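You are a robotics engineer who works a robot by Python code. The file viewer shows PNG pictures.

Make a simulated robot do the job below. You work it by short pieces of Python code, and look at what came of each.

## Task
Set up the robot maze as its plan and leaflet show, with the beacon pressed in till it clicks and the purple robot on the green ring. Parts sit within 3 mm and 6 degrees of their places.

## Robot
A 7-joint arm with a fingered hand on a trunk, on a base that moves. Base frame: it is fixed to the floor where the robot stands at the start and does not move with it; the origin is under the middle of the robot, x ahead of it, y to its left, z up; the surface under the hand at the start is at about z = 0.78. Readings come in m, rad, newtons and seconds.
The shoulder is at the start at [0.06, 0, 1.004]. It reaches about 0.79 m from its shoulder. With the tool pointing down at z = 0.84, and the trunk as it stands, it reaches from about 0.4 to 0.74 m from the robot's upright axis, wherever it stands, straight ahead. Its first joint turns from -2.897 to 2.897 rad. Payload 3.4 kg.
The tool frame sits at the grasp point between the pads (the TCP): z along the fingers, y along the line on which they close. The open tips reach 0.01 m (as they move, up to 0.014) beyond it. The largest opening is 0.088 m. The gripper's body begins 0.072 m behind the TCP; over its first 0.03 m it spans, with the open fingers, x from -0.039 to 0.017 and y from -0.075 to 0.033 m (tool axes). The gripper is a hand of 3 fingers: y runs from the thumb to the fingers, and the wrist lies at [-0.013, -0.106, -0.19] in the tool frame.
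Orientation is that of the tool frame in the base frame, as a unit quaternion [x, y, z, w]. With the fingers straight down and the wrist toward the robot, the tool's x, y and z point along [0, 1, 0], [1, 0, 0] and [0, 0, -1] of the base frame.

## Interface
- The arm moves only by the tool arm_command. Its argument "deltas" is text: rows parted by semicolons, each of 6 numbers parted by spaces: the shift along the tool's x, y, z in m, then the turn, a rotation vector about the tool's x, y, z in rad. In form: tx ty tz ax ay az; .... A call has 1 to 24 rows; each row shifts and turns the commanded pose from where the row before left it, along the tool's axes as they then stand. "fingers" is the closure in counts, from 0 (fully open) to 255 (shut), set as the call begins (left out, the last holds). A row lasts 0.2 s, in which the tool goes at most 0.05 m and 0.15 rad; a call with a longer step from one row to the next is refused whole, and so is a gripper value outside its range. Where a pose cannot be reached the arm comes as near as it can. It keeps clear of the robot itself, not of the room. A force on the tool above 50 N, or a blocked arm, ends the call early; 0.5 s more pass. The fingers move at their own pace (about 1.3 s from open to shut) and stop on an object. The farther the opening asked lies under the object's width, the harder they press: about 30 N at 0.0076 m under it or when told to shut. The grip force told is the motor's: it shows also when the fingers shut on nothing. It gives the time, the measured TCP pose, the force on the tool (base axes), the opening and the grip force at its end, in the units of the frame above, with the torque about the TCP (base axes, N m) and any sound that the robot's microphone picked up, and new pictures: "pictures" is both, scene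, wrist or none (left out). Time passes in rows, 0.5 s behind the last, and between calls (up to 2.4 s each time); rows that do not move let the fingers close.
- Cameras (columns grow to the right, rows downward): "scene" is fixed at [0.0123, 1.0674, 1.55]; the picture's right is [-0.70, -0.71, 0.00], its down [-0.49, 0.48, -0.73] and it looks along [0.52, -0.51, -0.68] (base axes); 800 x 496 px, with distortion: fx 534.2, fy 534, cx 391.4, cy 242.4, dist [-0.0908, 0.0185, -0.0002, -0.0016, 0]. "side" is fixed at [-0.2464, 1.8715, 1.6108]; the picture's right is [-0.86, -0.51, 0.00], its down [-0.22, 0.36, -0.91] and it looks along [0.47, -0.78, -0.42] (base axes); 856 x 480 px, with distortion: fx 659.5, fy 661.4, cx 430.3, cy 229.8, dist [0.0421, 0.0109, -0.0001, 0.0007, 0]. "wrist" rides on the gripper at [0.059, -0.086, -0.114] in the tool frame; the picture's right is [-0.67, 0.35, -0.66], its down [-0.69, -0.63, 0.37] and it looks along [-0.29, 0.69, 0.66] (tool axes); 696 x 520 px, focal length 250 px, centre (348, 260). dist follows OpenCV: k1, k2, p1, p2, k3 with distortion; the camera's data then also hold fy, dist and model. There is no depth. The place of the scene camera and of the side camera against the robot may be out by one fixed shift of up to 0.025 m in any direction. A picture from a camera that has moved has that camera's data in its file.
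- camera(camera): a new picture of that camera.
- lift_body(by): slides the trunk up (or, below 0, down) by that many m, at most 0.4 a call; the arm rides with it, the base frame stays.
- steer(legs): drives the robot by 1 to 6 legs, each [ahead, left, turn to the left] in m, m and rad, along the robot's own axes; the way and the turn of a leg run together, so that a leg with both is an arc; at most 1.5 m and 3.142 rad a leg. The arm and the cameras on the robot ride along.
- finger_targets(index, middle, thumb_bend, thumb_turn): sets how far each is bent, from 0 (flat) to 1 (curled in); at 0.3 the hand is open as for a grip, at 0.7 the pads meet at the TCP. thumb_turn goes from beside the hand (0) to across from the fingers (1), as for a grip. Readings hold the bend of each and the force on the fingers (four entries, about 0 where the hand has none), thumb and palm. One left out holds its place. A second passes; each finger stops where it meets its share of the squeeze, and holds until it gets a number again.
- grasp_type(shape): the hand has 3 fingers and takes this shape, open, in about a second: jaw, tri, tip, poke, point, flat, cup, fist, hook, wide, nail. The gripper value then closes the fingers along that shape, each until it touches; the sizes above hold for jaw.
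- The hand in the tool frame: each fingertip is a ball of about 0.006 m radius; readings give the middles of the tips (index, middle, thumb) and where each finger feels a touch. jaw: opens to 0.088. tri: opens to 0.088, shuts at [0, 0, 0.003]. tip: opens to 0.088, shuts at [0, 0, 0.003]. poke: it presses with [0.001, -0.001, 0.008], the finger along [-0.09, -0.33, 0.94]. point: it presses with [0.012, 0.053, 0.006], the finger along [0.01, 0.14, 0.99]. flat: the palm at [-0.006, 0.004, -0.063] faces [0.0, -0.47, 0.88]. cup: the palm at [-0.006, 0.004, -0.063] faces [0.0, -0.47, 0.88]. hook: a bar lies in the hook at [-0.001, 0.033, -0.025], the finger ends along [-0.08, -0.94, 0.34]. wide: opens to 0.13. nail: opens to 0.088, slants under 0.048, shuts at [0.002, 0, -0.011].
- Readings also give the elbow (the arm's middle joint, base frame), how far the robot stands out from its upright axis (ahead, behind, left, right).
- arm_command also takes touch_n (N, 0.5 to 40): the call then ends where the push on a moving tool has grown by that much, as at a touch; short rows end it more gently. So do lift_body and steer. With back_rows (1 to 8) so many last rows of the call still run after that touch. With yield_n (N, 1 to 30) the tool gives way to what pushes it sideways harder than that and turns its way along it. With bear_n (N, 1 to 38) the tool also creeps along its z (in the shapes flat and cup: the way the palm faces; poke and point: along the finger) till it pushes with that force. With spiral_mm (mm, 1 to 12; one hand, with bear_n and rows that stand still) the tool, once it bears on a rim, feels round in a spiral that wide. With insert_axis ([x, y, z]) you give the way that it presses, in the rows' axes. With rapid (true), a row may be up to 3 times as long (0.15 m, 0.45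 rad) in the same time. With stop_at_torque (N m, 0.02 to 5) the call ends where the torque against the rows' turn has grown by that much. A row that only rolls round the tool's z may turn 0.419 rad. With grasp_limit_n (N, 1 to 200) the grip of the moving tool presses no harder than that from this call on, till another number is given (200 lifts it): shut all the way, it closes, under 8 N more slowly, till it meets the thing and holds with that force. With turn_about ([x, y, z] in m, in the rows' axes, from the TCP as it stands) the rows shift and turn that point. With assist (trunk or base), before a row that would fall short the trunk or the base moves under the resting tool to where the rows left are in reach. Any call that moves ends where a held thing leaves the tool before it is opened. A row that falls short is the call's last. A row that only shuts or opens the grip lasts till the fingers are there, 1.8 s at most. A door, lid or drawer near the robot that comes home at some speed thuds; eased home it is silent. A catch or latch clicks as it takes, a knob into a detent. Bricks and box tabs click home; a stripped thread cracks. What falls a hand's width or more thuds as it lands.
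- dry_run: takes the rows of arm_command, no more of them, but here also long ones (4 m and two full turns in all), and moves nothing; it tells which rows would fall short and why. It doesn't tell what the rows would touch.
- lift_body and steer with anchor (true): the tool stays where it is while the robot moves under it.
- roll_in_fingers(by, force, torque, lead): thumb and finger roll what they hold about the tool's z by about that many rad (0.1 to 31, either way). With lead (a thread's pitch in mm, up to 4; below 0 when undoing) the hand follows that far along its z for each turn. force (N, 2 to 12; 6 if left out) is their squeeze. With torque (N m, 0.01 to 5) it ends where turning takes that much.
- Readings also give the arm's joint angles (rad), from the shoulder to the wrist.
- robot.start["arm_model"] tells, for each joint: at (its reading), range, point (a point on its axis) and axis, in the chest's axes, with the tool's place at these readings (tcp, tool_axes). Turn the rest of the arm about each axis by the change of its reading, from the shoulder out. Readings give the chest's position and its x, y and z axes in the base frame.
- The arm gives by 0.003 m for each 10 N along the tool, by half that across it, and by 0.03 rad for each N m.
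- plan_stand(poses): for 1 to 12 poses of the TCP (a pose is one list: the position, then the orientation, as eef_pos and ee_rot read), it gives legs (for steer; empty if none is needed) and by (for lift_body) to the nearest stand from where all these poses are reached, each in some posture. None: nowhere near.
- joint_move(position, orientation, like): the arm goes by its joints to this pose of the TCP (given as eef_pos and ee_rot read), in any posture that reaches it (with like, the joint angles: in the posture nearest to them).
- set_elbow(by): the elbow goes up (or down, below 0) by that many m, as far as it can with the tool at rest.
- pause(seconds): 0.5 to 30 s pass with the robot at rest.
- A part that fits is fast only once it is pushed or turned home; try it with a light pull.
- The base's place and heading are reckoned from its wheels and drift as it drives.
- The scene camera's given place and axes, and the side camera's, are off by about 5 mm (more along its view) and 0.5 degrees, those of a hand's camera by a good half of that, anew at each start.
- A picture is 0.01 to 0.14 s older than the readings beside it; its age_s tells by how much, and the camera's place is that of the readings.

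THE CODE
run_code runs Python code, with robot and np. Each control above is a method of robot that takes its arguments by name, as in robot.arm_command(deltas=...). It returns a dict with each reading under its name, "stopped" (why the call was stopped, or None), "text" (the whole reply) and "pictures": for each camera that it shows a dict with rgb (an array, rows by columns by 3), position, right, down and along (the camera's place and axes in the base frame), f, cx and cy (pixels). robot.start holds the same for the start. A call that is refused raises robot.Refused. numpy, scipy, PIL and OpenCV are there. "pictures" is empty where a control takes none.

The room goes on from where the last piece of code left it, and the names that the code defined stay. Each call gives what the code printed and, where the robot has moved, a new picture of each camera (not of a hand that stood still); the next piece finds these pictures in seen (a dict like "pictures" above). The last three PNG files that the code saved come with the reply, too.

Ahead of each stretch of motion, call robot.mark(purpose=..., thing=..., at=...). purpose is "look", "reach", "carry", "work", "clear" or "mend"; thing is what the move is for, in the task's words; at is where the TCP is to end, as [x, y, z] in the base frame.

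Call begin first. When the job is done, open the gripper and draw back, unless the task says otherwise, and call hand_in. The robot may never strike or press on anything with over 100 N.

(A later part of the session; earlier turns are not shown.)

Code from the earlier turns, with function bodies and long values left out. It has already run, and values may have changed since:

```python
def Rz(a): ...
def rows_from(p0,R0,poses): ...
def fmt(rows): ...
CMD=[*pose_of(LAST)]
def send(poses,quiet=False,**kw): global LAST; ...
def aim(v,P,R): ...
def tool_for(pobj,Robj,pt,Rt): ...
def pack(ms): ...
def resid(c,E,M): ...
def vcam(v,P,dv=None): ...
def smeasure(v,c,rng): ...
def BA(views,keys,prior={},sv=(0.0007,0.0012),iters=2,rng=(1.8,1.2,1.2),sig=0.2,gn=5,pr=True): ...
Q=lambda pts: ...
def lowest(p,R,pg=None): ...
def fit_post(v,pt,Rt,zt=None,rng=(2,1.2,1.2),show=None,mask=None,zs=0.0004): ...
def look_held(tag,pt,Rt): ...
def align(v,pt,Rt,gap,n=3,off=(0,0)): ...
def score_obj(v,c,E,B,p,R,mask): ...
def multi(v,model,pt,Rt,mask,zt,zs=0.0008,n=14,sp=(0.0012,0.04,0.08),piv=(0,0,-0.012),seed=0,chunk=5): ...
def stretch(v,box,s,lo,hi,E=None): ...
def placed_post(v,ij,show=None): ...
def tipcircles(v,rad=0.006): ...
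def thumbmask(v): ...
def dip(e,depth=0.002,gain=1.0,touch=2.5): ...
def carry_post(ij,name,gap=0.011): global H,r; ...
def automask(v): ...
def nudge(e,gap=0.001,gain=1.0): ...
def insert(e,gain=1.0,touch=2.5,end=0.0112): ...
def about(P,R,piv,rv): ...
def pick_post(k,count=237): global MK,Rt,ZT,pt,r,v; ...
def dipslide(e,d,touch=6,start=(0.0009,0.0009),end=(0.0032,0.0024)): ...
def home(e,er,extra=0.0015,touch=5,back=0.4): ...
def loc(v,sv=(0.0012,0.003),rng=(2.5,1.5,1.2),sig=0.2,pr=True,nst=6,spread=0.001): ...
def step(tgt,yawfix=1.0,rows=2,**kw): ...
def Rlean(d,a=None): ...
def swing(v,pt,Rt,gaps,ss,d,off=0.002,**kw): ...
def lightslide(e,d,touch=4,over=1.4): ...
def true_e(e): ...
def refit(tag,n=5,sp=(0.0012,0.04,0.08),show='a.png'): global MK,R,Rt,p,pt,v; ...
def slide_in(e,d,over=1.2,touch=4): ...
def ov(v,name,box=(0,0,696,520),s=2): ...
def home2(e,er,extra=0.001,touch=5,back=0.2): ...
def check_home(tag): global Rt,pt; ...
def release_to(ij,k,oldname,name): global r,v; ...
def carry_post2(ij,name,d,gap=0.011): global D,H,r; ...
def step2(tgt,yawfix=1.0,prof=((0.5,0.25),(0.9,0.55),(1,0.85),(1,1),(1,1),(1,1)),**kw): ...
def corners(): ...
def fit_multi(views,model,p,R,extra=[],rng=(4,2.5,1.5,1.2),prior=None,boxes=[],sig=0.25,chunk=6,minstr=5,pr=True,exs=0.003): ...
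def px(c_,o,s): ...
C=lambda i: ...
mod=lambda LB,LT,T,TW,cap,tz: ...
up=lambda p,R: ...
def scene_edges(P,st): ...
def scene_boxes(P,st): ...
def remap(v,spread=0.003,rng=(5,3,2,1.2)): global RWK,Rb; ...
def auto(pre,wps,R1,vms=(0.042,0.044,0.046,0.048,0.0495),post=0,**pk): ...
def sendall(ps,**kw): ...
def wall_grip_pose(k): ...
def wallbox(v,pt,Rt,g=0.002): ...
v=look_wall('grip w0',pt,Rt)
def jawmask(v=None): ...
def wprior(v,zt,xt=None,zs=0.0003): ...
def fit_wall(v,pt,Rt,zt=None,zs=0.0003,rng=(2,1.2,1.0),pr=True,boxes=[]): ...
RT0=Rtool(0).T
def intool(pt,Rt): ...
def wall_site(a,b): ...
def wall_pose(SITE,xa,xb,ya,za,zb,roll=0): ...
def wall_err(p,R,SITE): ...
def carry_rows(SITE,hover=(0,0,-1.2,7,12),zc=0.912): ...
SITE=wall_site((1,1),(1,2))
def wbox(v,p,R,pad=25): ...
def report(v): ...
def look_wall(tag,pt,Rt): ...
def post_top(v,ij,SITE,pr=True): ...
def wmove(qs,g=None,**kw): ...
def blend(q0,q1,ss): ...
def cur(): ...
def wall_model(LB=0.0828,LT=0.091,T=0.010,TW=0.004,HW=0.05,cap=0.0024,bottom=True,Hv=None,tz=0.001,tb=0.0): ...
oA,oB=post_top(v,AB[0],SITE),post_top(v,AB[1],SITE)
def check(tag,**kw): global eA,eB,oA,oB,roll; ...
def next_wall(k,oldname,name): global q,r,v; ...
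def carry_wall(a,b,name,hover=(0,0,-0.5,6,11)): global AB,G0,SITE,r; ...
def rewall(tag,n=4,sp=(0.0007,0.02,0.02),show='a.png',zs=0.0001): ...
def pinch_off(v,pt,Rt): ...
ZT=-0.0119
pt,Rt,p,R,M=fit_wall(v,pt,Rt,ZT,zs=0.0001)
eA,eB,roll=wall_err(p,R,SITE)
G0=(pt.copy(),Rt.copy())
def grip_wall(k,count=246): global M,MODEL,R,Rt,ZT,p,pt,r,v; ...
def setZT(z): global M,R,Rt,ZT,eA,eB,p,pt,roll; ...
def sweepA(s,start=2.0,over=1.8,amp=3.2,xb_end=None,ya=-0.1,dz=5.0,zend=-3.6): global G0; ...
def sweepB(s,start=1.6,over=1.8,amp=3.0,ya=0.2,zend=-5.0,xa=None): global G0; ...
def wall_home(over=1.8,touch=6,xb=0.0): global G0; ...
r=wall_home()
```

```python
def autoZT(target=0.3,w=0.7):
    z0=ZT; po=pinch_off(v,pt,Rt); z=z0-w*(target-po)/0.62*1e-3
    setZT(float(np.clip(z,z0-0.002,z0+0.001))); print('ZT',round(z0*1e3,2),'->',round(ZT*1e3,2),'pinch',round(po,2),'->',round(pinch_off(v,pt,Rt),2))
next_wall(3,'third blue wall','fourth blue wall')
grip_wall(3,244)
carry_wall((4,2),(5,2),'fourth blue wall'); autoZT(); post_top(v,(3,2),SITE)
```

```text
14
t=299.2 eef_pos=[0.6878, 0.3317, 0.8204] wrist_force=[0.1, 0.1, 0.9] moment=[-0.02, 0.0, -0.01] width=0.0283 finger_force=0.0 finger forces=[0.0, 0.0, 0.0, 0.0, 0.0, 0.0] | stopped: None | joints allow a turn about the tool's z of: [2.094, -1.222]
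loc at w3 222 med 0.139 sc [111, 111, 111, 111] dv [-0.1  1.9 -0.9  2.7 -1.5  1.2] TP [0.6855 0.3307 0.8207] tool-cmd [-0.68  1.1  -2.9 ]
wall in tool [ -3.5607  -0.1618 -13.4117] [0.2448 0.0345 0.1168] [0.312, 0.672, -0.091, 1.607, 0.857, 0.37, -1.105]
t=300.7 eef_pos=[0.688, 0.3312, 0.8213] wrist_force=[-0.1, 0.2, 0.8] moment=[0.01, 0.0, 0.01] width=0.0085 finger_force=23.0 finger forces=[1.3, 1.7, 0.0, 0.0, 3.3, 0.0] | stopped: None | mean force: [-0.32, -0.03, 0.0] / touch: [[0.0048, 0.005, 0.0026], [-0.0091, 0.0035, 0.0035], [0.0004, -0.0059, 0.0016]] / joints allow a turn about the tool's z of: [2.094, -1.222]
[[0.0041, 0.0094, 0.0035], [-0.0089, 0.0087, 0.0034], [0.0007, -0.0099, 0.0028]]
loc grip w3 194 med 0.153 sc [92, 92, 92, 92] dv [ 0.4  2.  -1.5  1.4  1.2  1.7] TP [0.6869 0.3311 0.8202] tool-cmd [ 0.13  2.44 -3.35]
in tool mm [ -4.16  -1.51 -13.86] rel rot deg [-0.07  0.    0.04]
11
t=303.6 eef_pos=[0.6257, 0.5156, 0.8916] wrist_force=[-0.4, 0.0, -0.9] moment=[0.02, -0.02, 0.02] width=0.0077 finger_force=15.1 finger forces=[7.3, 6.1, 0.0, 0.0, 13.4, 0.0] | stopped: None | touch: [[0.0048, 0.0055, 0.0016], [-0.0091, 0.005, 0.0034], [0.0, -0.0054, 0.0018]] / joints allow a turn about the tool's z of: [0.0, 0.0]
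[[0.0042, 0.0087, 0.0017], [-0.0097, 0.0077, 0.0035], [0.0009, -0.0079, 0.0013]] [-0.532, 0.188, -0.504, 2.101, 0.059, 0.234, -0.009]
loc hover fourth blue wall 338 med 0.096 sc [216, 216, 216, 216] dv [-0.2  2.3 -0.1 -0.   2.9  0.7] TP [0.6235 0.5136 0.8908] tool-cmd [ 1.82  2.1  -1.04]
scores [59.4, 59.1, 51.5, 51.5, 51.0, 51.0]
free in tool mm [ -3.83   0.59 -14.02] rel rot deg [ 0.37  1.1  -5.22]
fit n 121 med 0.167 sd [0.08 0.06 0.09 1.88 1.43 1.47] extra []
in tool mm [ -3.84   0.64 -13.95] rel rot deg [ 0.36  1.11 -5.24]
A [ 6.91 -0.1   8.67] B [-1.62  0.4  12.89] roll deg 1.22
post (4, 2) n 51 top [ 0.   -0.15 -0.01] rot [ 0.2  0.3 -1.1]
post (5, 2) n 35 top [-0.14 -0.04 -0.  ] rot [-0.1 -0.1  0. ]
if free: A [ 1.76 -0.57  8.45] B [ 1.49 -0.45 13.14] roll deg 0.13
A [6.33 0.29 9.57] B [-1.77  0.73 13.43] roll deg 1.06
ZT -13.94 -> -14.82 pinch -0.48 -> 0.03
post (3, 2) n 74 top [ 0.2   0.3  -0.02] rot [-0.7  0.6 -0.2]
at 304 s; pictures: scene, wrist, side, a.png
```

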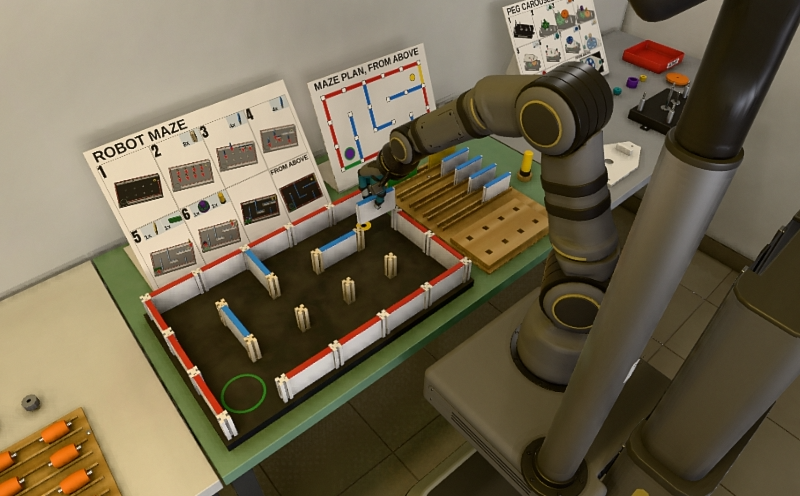

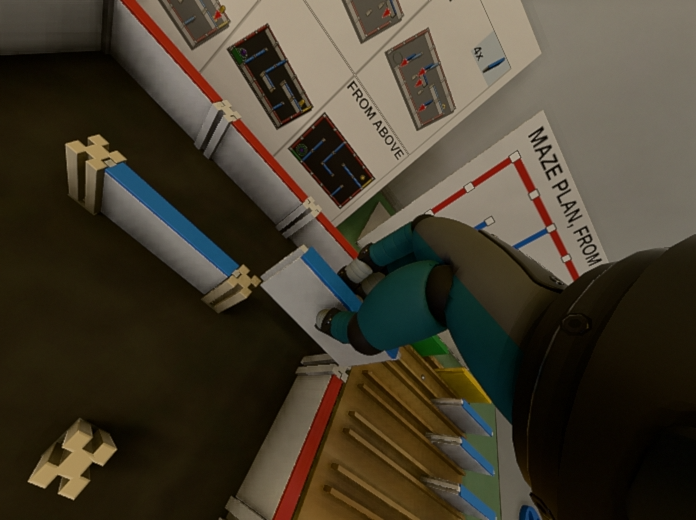

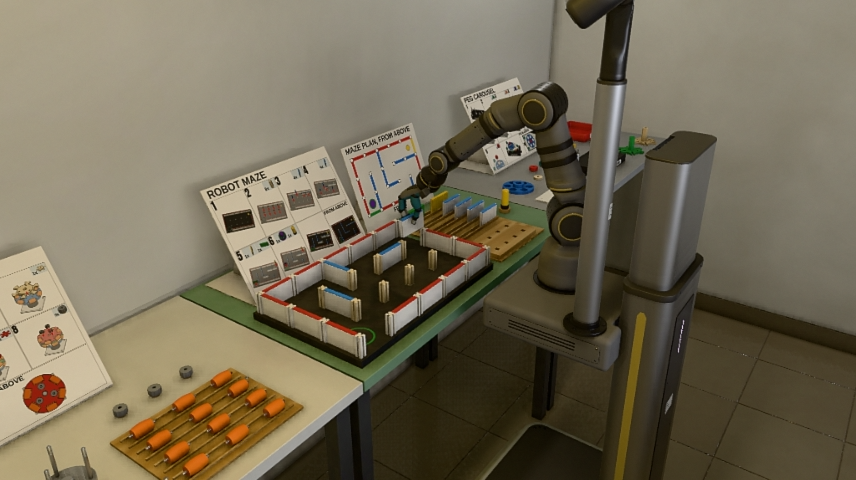

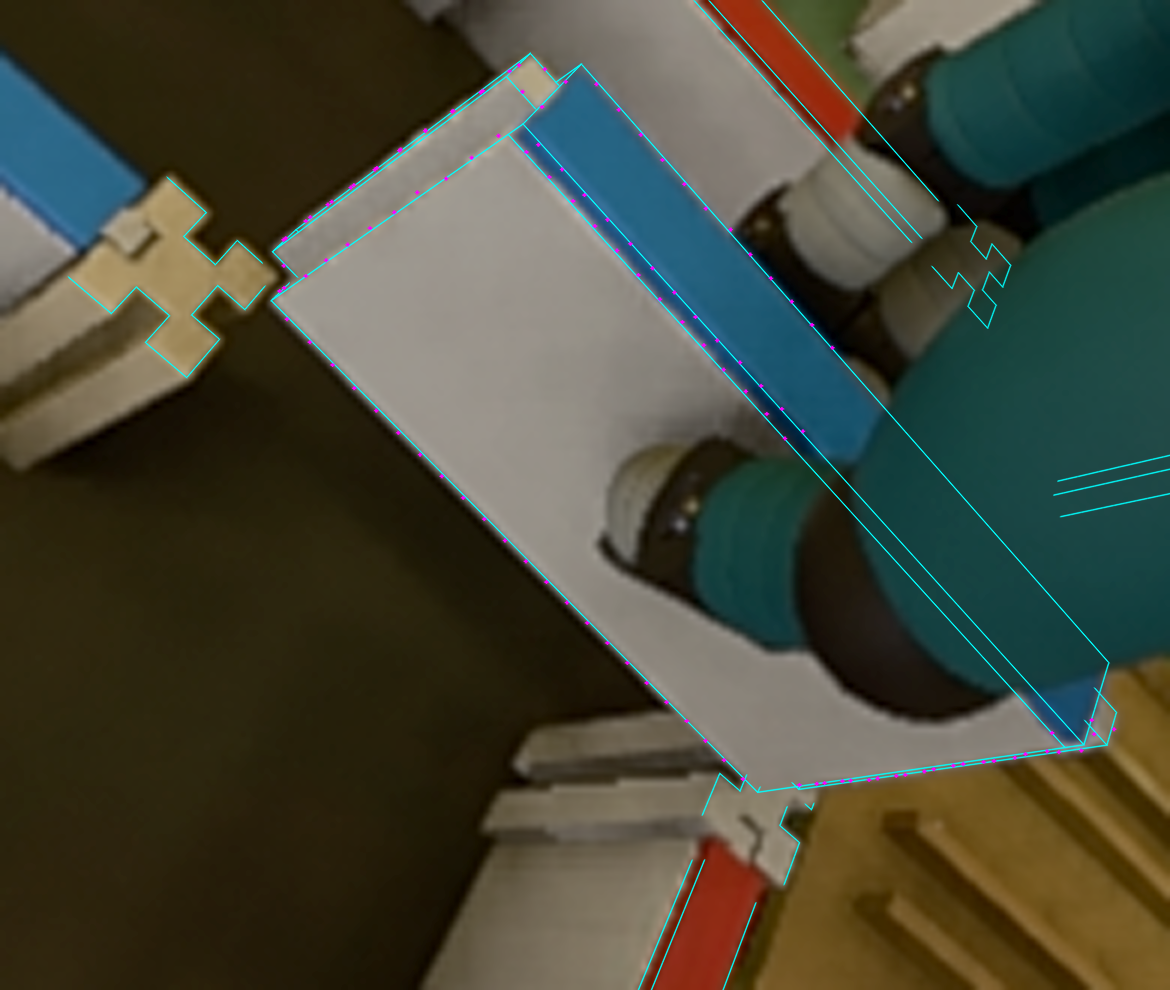

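```python
G0=(pt.copy(),Rt.copy())
qs=blend(cur(),(1.5,0.8,-0.5,2.2,7.2,0.01),[.35,.8,1,1])
ps=[aim(v,*tool_for(*wall_pose(SITE,*q_),pt,Rt)) for q_ in qs]
d=robot.dry_run(deltas=fmt(rows_from(CMD[0],CMD[1],ps))); print(d['text'][:400])
if 'every row is in reach' in d['text']:
    r=send(ps); print(r['fingertips'],r['joint angles']); check('near w3',n=8,sp=(0.001,0.02,0.04)); print('pinch',pinch_off(v,pt,Rt))
```

```text
every row is in reach
fingertips at the last pose, as now bent (base frame): [[0.631, 0.517, 0.882], [0.63, 0.504, 0.882], [0.614, 0.514, 0.882]]
t=305.0 eef_pos=[0.6223, 0.5139, 0.8835] wrist_force=[0.5, 0.1, -0.8] moment=[-0.02, 0.0, 0.0] width=0.008 finger_force=18.0 finger forces=[7.6, 6.5, 0.0, 0.1, 13.8, 0.0] | stopped: None | touch: [[0.0048, 0.0058, 0.0016], [-0.0092, 0.0043, 0.003], [0.0, -0.0047, 0.0012]] / joints allow a turn about the tool's z of: [0.0, 0.0]
[[0.0047, 0.0089, 0.0014], [-0.0097, 0.0077, 0.0035], [0.0001, -0.0083, 0.0021]] [-0.372, 0.182, -0.353, 2.129, 0.192, 0.192, -0.248]
loc near w3 321 med 0.094 sc [210, 210, 210, 210] dv [-0.1  1.2 -1.4 -2.4  0.   0.6] TP [0.6202 0.5128 0.8834] tool-cmd [ 0.31  1.68 -1.65]
scores [63.3, 63.3, 63.3, 63.3, 63.3, 63.3]
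free in tool mm [ -3.52   0.32 -14.42] rel rot deg [-0.25  0.9  -4.54]
fit n 122 med 0.144 sd [0.08 0.06 0.08 2.02 1.28 1.48] extra []
in tool mm [ -3.46   0.1  -14.73] rel rot deg [-0.15  0.81 -4.42]
A [-0.38 -1.63  0.91] B [ 0.29 -1.39  7.46] roll deg 0.14
post (4, 2) n 62 top [-0.04 -0.31 -0.05] rot [-0.1 -0.  -2.8]
post (5, 2) n 31 top [-0.16  0.02  0.  ] rot [-0.1 -0.1 -0.1]
if free: A [-0.04 -1.22  1.4 ] B [-0.23 -1.06  6.84] roll deg 0.31
pinch -0.02701091666706079
at 305 s; pictures: scene, wrist, side, a.png
```

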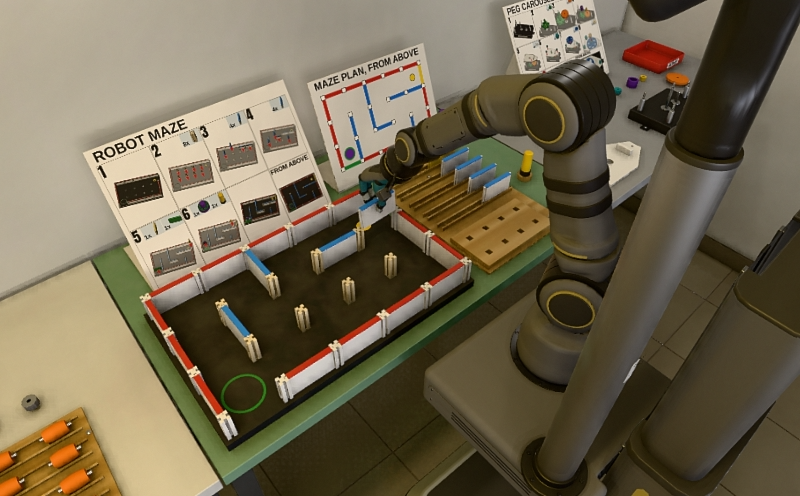

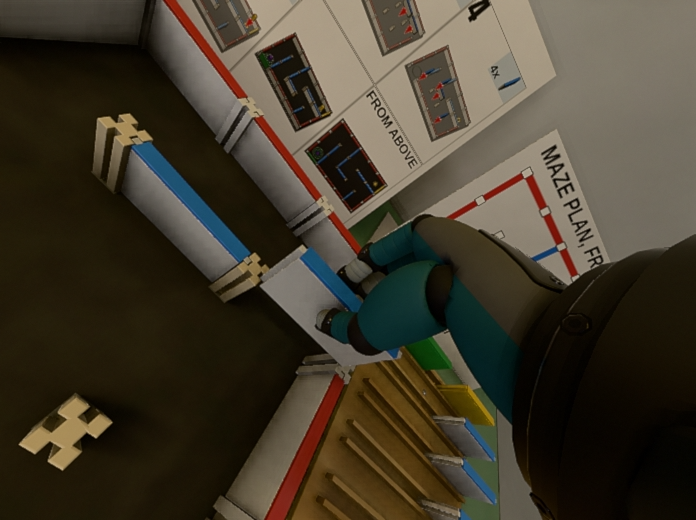

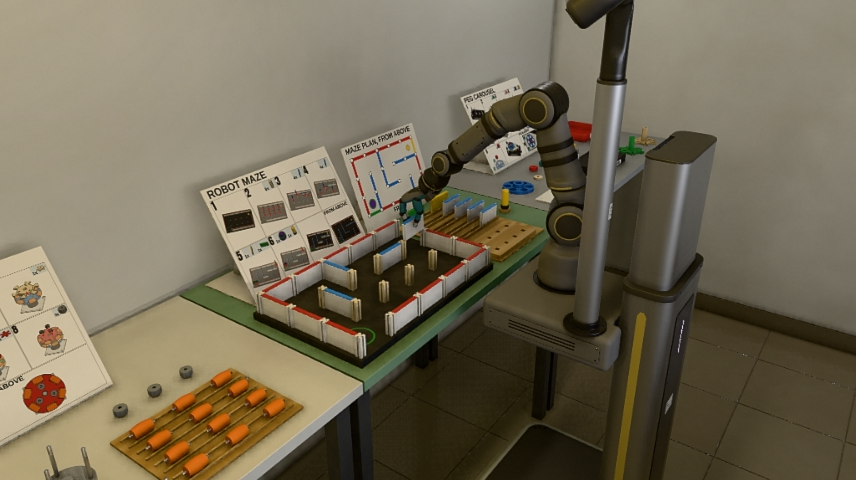

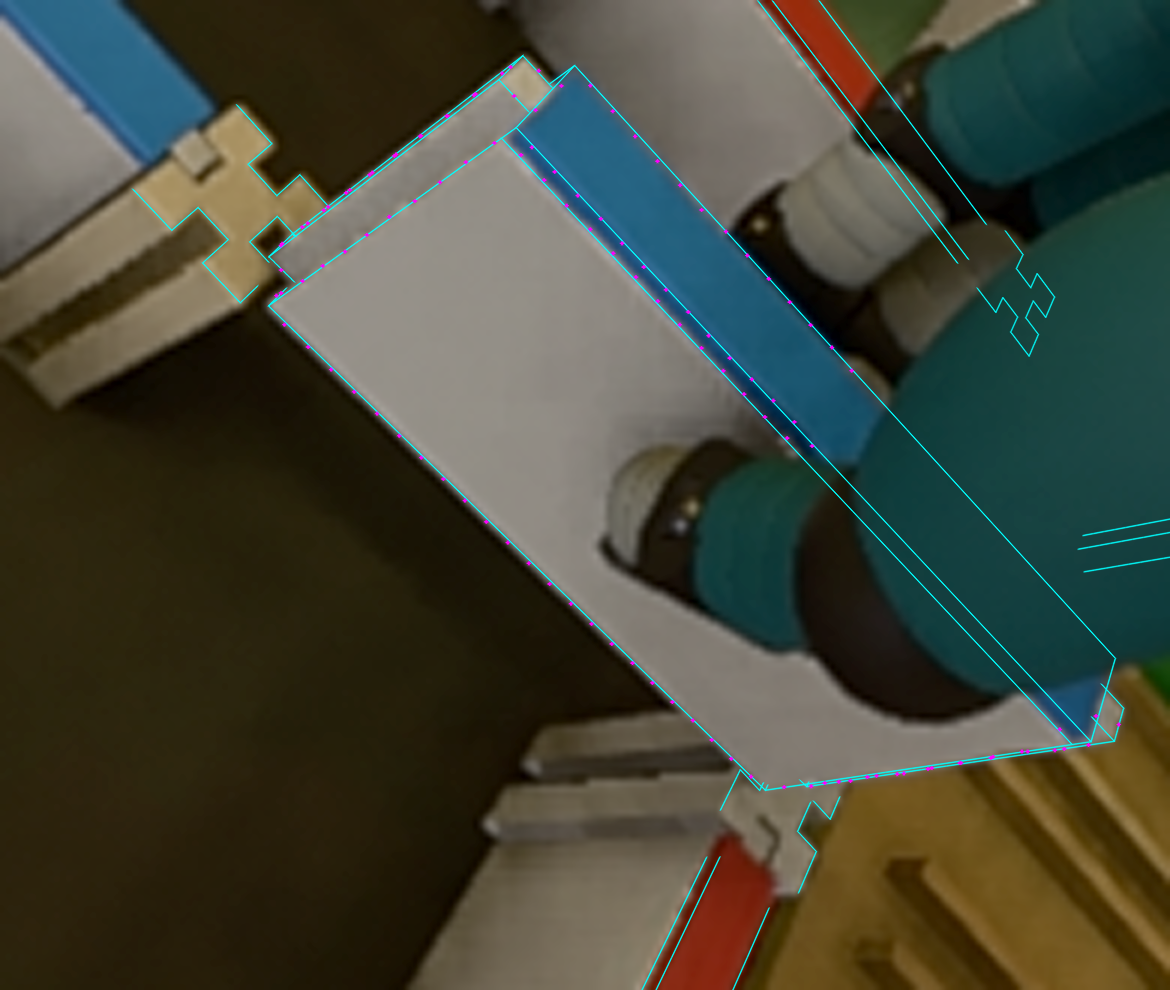

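```python
r=sweepA(+1,start=1.1,amp=2.6,over=2.0,ya=-0.1,dz=5.5,zend=-3.8)
print(r['fingertips']); check('A in w3',n=6,sp=(0.001,0.02,0.04)); print('pinch',pinch_off(v,pt,Rt))
```

```text
t=307.0 eef_pos=[0.6234, 0.5141, 0.88] wrist_force=[0.5, 0.3, 0.5] moment=[0.03, 0.0, 0.01] width=0.0071 finger_force=13.6 finger forces=[5.6, 6.0, 0.1, 0.0, 11.8, 0.0] | stopped: None | mean force: [-0.41, 0.19, -0.25] / touch: [[0.0046, 0.0058, 0.0013], [-0.0084, 0.0053, 0.003], [0.0004, -0.005, 0.0025]] / joints allow a turn about the tool's z of: [0.0, 0.0]
[[0.0046, 0.0099, 0.0021], [-0.0097, 0.0077, 0.0035], [0.0001, -0.0083, 0.0021]]
loc A in w3 314 med 0.090 sc [199, 199, 199, 199] dv [-0.1  0.8 -1.1  0.5  0.8  1.2] TP [0.6211 0.5134 0.8792] tool-cmd [ 0.58  1.2  -0.69]
scores [57.5, 57.5, 57.5, 57.5, 57.5, 57.5]
free in tool mm [ -3.74   0.55 -14.05] rel rot deg [-0.07  0.96 -5.81]
fit n 125 med 0.198 sd [0.08 0.06 0.09 2.09 1.37 1.58] extra []
in tool mm [ -3.63   0.08 -14.69] rel rot deg [ 0.22  0.78 -5.53]
A [ 1.32 -0.39 -2.6 ] B [ 0.22 -0.25  2.32] roll deg 0.15
post (4, 2) n 66 top [ 0.65 -0.37 -0.05] rot [-0.1  0.7 -2.5]
post (5, 2) n 33 top [-0.15 -0.13 -0.01] rot [ 0.1  0.  -0.4]
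if free: A [ 0.43 -0.55 -2.85] B [ 1.08 -0.38  2.67] roll deg 0.18
pinch 0.24946761152787858
at 307 s; pictures: scene, wrist, side, a.png
```

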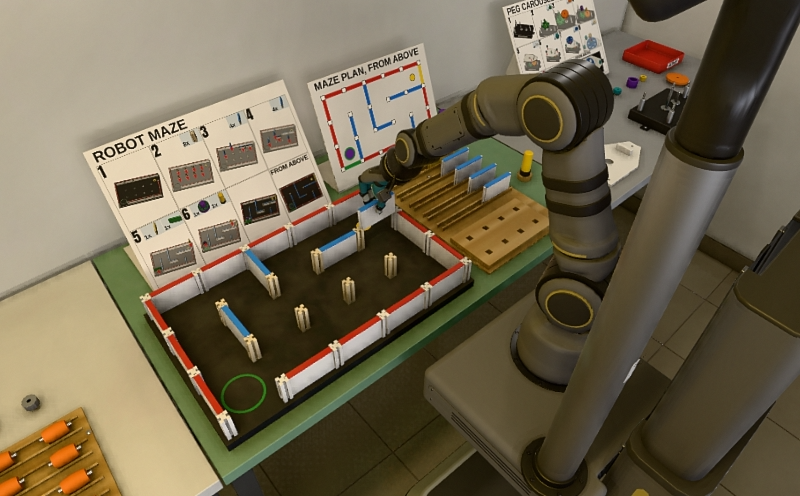

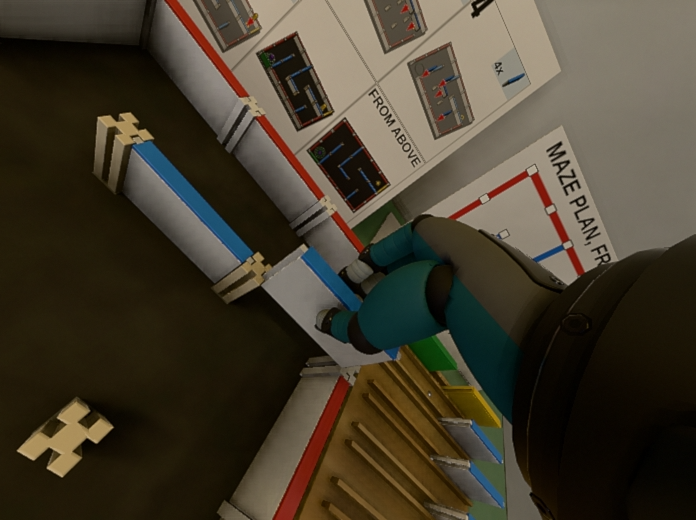

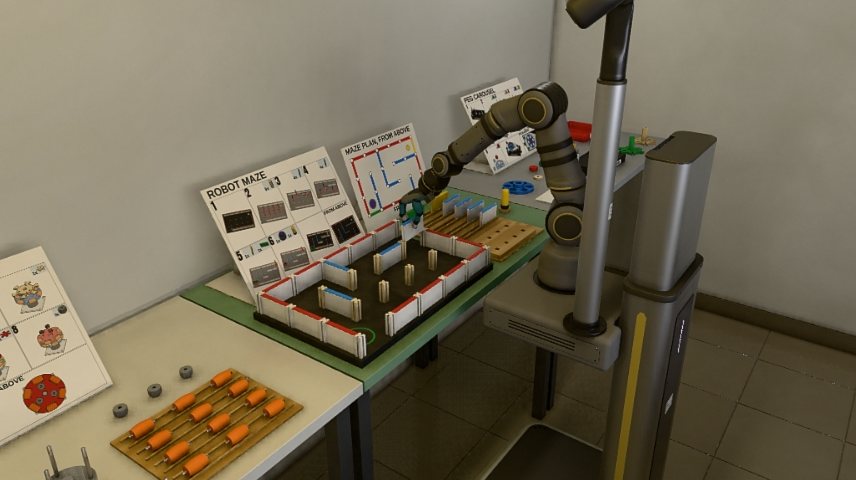

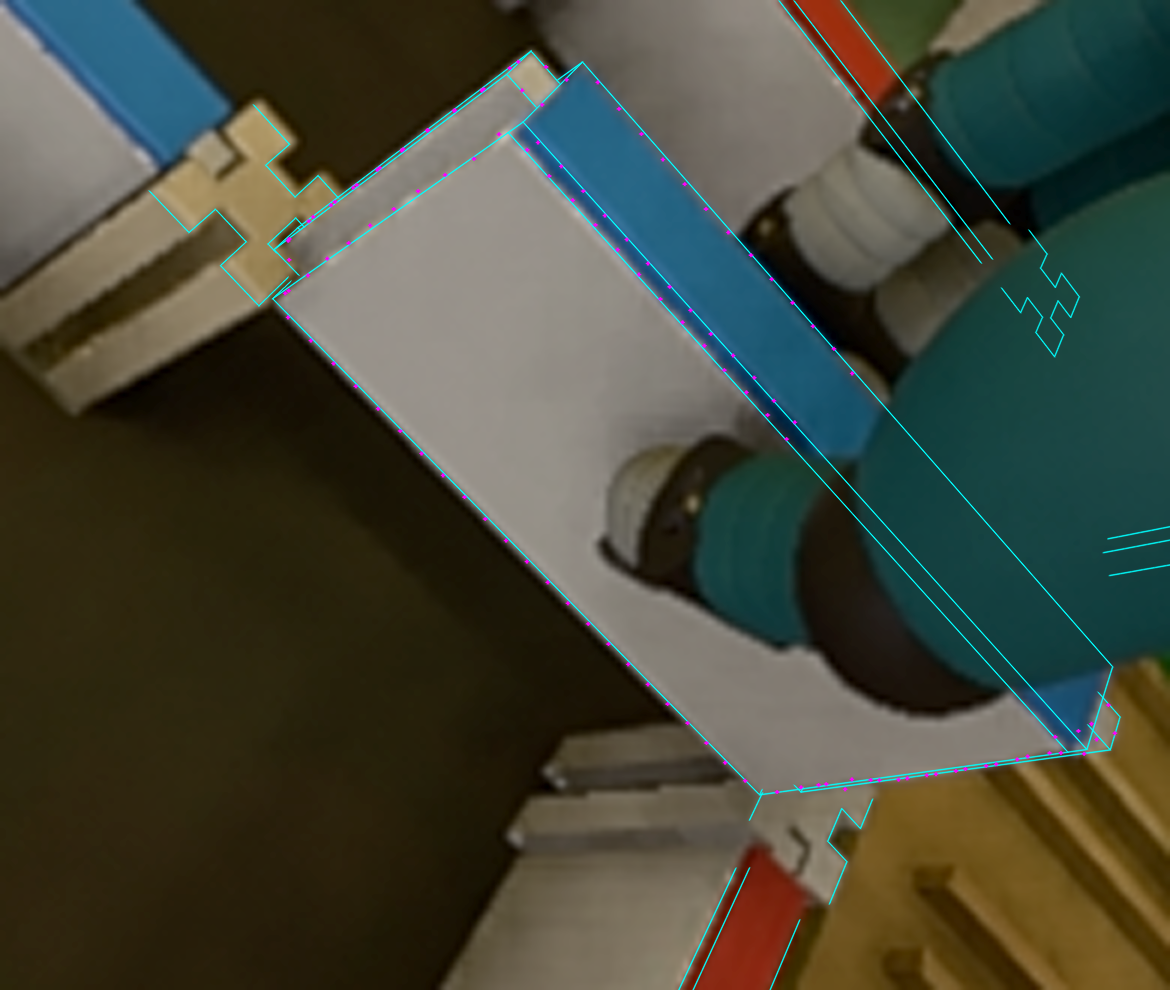

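```python
r=sweepB(-1,start=1.3,amp=2.4,over=2.0,ya=0.3,xa=0.8)
print(r['fingertips']); check('B in w3',n=6,sp=(0.001,0.02,0.04)); print('pinch',pinch_off(v,pt,Rt))
```

```text
t=309.7 eef_pos=[0.6212, 0.5142, 0.8716] wrist_force=[0.1, 0.1, -0.8] moment=[0.03, 0.02, 0.0] width=0.0075 finger_force=15.2 finger forces=[5.9, 6.8, 0.0, 0.1, 12.6, 0.1] | stopped: None | mean force: [0.32, -0.04, 0.14] / touch: [[0.0045, 0.0059, 0.003], [-0.0091, 0.0048, 0.003], [-0.0005, -0.005, 0.0018]] / joints allow a turn about the tool's z of: [0.0, 0.0]
[[0.0042, 0.0093, 0.0033], [-0.0097, 0.0077, 0.0035], [0.0001, -0.0083, 0.0021]]
loc B in w3 316 med 0.073 sc [206, 206, 206, 206] dv [ 0.   2.  -0.8 -0.   0.8  1.7] TP [0.6198 0.5141 0.8719] tool-cmd [ 0.29  1.61 -1.19]
scores [60.5, 60.4, 60.2, 60.2, 60.2, 60.2]
free in tool mm [ -3.42   0.77 -14.04] rel rot deg [-1.34  1.4  -5.05]
fit n 121 med 0.160 sd [0.08 0.06 0.09 2.28 1.39 1.64] extra []
in tool mm [ -3.31   0.28 -14.69] rel rot deg [-0.98  1.21 -4.73]
A [ -1.13  -0.23 -10.38] B [-0.34 -0.03 -4.47] roll deg 0.50
post (4, 2) n 66 top [-0.69  0.06 -0.05] rot [ 0.1 -0.8 -2.4]
post (5, 2) n 28 top [-0.16 -0.01 -0.01] rot [-0.1  0.  -0.5]
if free: A [-0.36  0.52 -9.46] B [-0.82  0.61 -5.48] roll deg 0.12
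pinch 0.058622785010967966
at 310 s; pictures: scene, wrist, side, a.png
```

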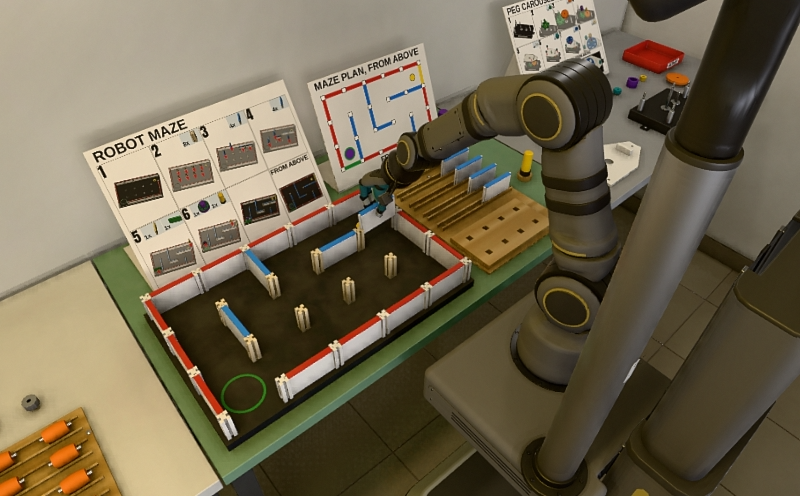

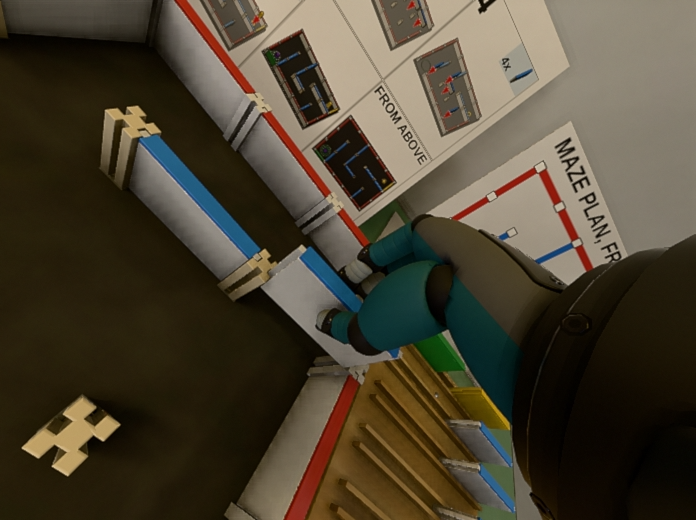

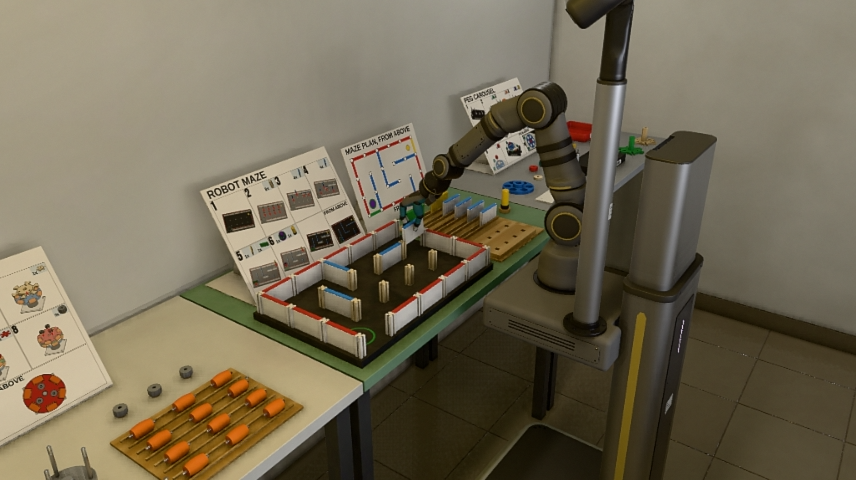

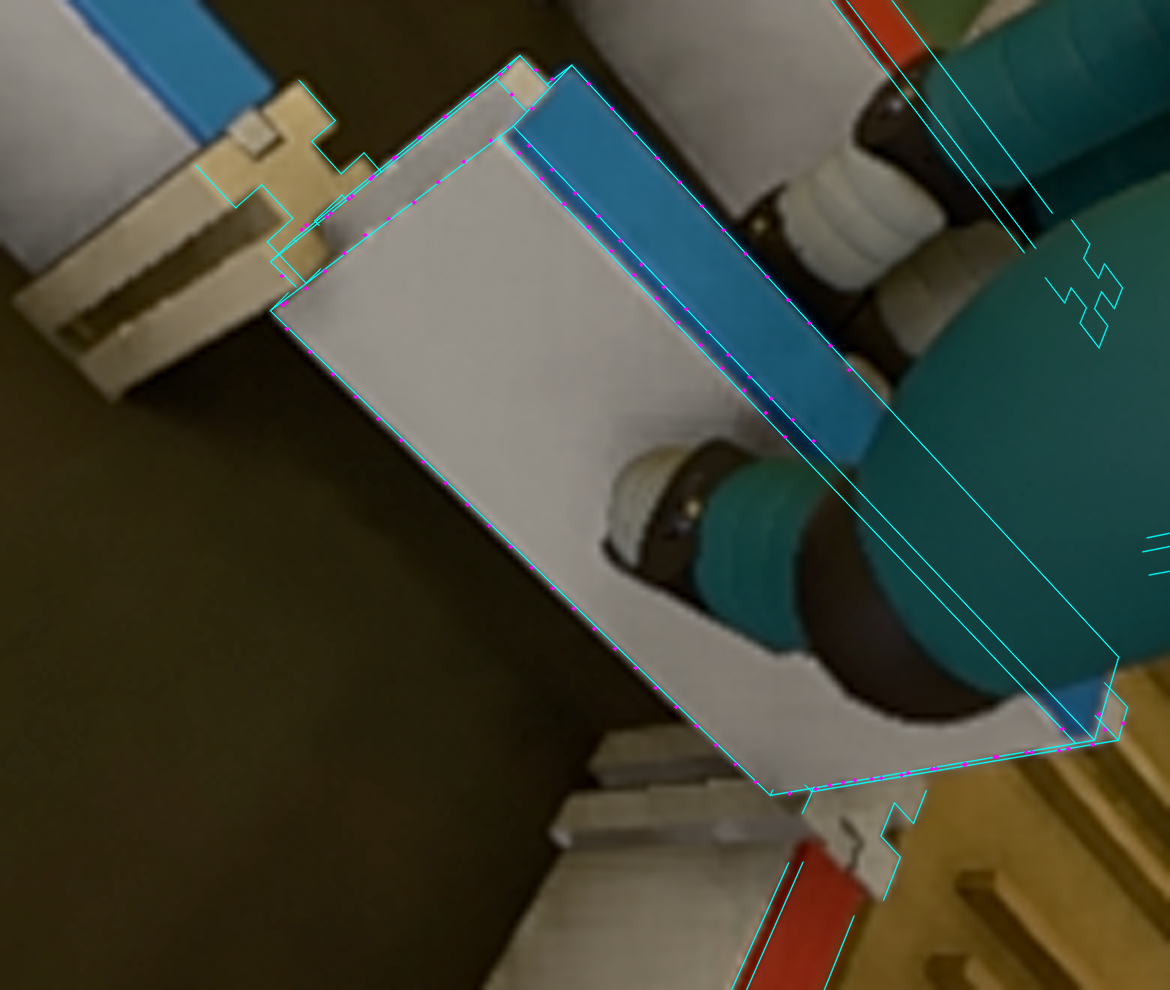

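```python
r=wall_home(over=1.5,xb=-0.1)
check('home w3',n=4,sp=(0.001,0.02,0.04))
```

```text
t=312.8 eef_pos=[0.6218, 0.5122, 0.8311] wrist_force=[0.4, 3.0, 4.3] moment=[0.03, 0.03, 0.05] width=0.0074 finger_force=14.3 finger forces=[6.4, 6.8, 0.1, 0.0, 13.4, 0.0] | stopped: None | mean force: [-0.26, 2.64, 2.86] / touch: [[0.0054, 0.0058, 0.0024], [-0.0084, 0.0044, 0.0017], [0.0, -0.0053, 0.0021]] / joints allow a turn about the tool's z of: [0.0, -3.491]
loc home w3 219 med 0.077 sc [159, 159, 159, 159] dv [-1.7  0.1 -1.3 -0.1  2.3 -1.3] TP [0.6202 0.5116 0.8314] tool-cmd [0.52 1.34 0.06]
scores [50.6, 50.3, 50.3, 50.2]
free in tool mm [ -2.6    0.26 -15.33] rel rot deg [-1.21  1.09 -6.08]
fit n 104 med 0.111 sd [0.09 0.07 0.09 2.66 1.49 2.15] extra []
in tool mm [ -2.67   0.66 -14.82] rel rot deg [-1.26  1.25 -6.13]
A [  1.42   0.03 -48.38] B [  0.05   0.04 -47.81] roll deg -0.42
post (4, 2) n 75 top [0.34 0.   0.04] rot [ 0.1 -0.1  0.9]
post (5, 2) n 17 top [-0.05 -0.15  0.02] rot [ 0.1 -0.1 -0. ]
if free: A [  0.03  -0.42 -48.33] B [  0.88  -0.41 -48.16] roll deg -0.46
at 313 s; pictures: scene, wrist, side, a.png
```

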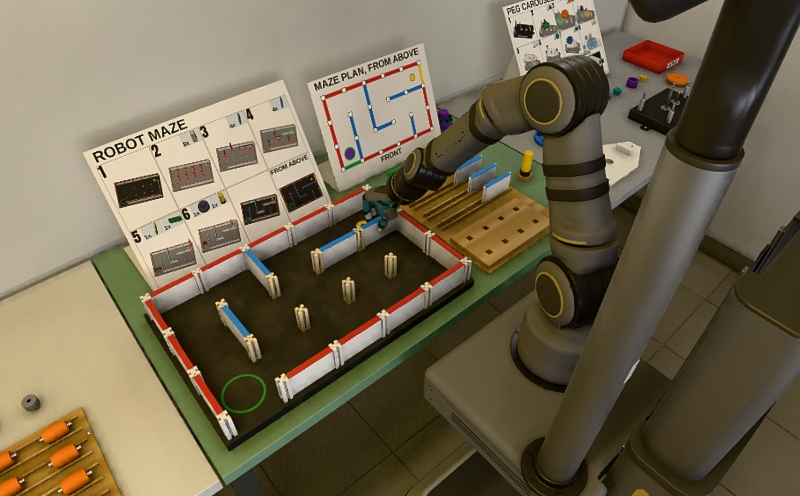

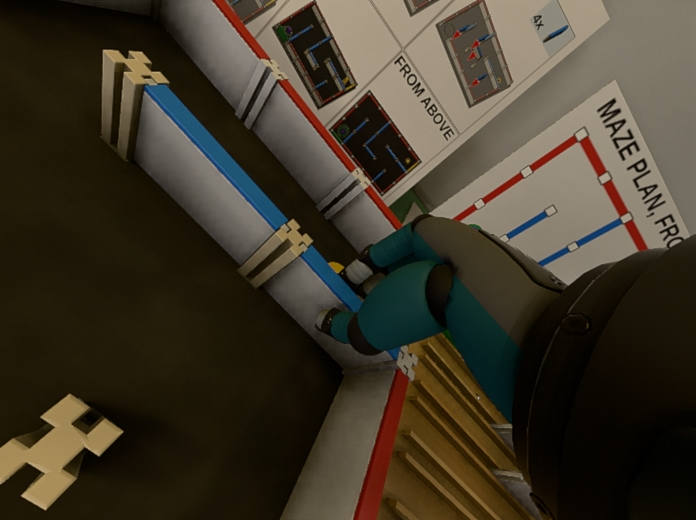

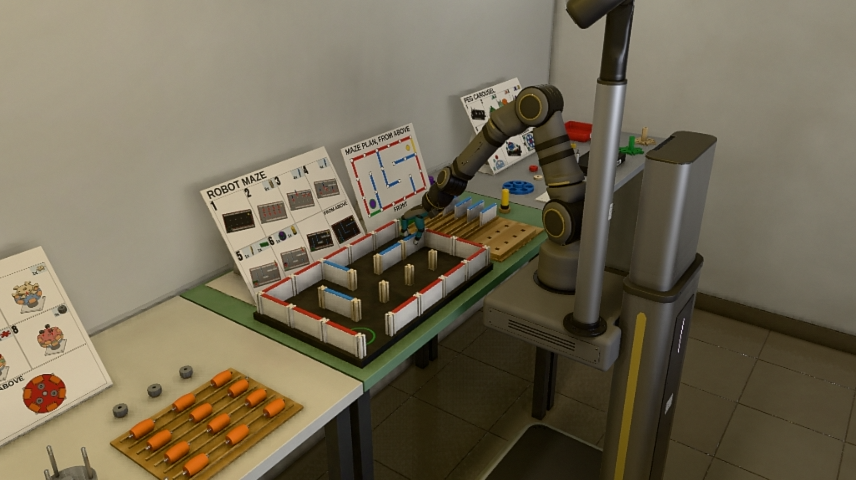

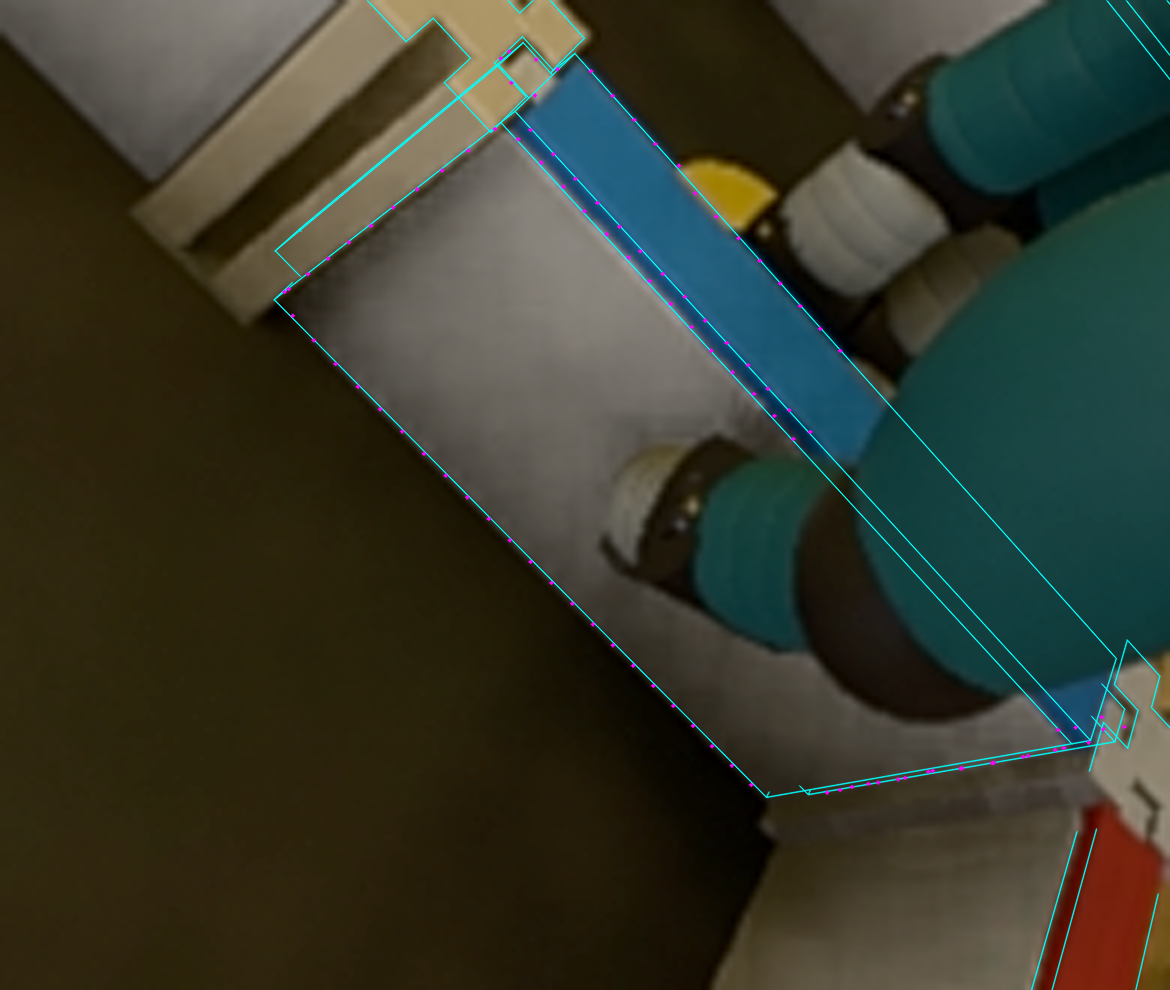

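```python
next_wall(4,'fourth blue wall','fifth blue wall')
grip_wall(4,245); Rt=RT0@Rz(np.radians(-2.5)); pt[1]=-0.0003
SITE=wall_site((1,0),(1,1)); ps=carry_rows(SITE,(0,0,-0.5,6,11)); print(len(ps))
d=robot.dry_run(deltas=fmt(rows_from(CMD[0],CMD[1],ps[:24]))); print(d['text'][:600])
```

```text
15
t=318.1 eef_pos=[0.5451, 0.2125, 0.8211] wrist_force=[0.0, -0.1, -0.9] moment=[0.02, -0.01, 0.01] width=0.0283 finger_force=0.0 finger forces=[0.1, 0.1, 0.0, 0.1, 0.0, 0.0] | stopped: None | joints allow a turn about the tool's z of: [3.142, -1.745]
loc at w4 253 med 0.145 sc [127, 127, 119, 119] dv [ 0.8  1.2 -2.9 -3.5  0.2 -0.4] TP [0.5421 0.2123 0.8221] tool-cmd [ 1.16  0.57 -1.5 ]
wall in tool [ -3.2209  -2.0641 -11.9975] [ 0.1446  0.202  -0.0086] [0.799, 0.56, -0.012, 1.794, 1.016, 0.553, -1.646]
t=320.9 eef_pos=[0.5436, 0.2106, 0.822] wrist_force=[0.7, -0.7, 0.1] moment=[-0.05, -0.01, -0.02] width=0.0075 finger_force=13.9 finger forces=[6.8, 4.9, 0.1, 0.0, 11.8, 0.0] | stopped: None | mean force: [0.42, 0.2, -0.18] / touch: [[0.0065, 0.0036, 0.0028], [-0.0088, 0.0041, 0.003], [-0.0003, -0.0056, 0.0023]] / joints allow a turn about the tool's z of: [3.142, -1.745]
[[0.0059, 0.0077, 0.0034], [-0.0094, 0.0083, 0.003], [0.0003, -0.0101, 0.0022]]
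loc grip w4 224 med 0.103 sc [130, 130, 130, 130] dv [-0.2  0.9 -1.6 -2.   2.3  1.4] TP [0.5413 0.2112 0.8207] tool-cmd [ 1.25  0.02 -2.91]
in tool mm [ -2.12  -1.31 -13.41] rel rot deg [-0.05  0.01  0.07]
24
every row is in reach
fingertips at the last pose, as now bent (base frame): [[0.491, 0.879, 0.888], [0.506, 0.879, 0.889], [0.496, 0.861, 0.89]]
at 321 s; pictures: scene, wrist, side
```

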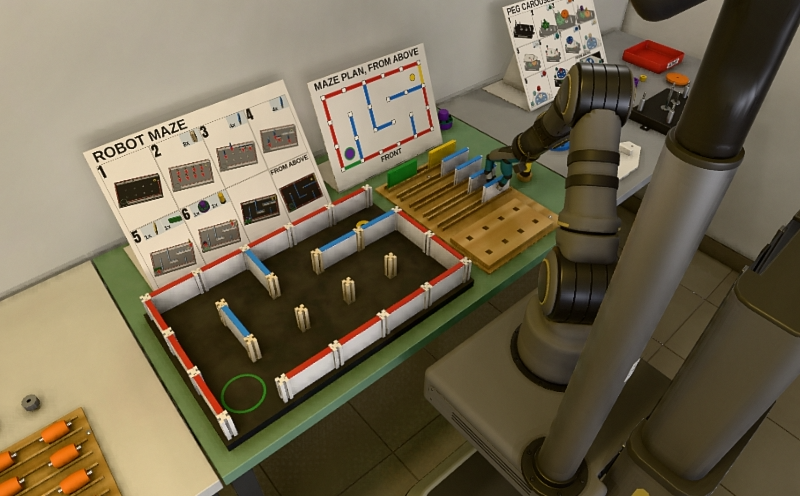

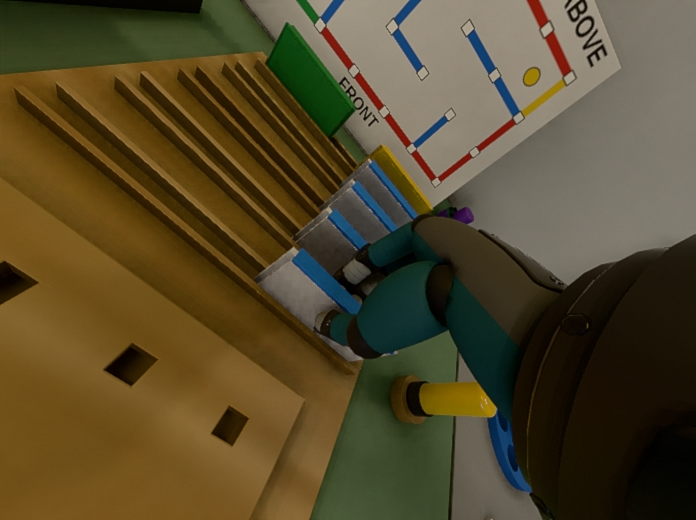

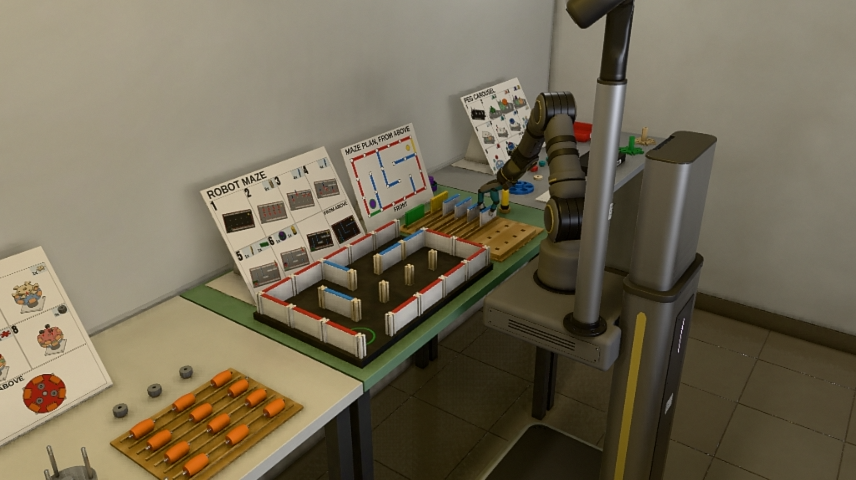

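```python
carry_wall((1,0),(1,1),'fifth blue wall'); autoZT()
```

```text
24
t=326.9 eef_pos=[0.4962, 0.8729, 0.8908] wrist_force=[-0.1, 0.7, -0.7] moment=[-0.02, -0.01, 0.0] width=0.0076 finger_force=15.6 finger forces=[7.5, 5.4, 0.0, 0.0, 13.0, 0.0] | stopped: None | touch: [[0.0049, 0.0045, 0.0029], [-0.01, 0.0031, 0.002], [0.0001, -0.0056, 0.0024]] / joints allow a turn about the tool's z of: [0.524, -2.094]
[[0.0045, 0.0083, 0.003], [-0.0091, 0.0067, 0.0017], [0.0003, -0.0101, 0.0022]] [-0.232, 0.398, 0.585, 1.864, 0.494, 0.532, -1.293]
loc hover fifth blue wall 187 med 0.103 sc [124, 124, 124, 124] dv [-0.8 -0.7 -0.7 -0.7 -0.6  0.7] TP [0.494  0.8713 0.89  ] tool-cmd [-0.71  1.13 -2.49]
scores [68.2, 67.9, 61.8, 61.8, 61.5, 61.5]
free in tool mm [ -1.99   0.28 -12.58] rel rot deg [-1.51  1.51 -4.68]
fit n 118 med 0.146 sd [0.06 0.07 0.09 1.35 1.99 1.48] extra []
in tool mm [ -1.92   0.02 -12.96] rel rot deg [-1.45  1.42 -4.56]
A [1.66 0.34 5.19] B [-1.35  0.71 12.75] roll deg 1.29
post (1, 0) n 42 top [ 0.06 -0.05 -0.  ] rot [ 0.1 -0.   0.9]
post (1, 1) n 54 top [-0.38  0.28 -0.01] rot [-0.2 -0.3  0.4]
if free: A [0.92 1.46 6.33] B [ 1.12  1.61 11.53] roll deg -0.12
A [0.58 0.98 6.94] B [-1.67  1.26 13.66] roll deg 0.90
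ZT -13.01 -> -14.45 pinch -0.98 -> -0.01
at 327 s; pictures: scene, wrist, side, a.png
```

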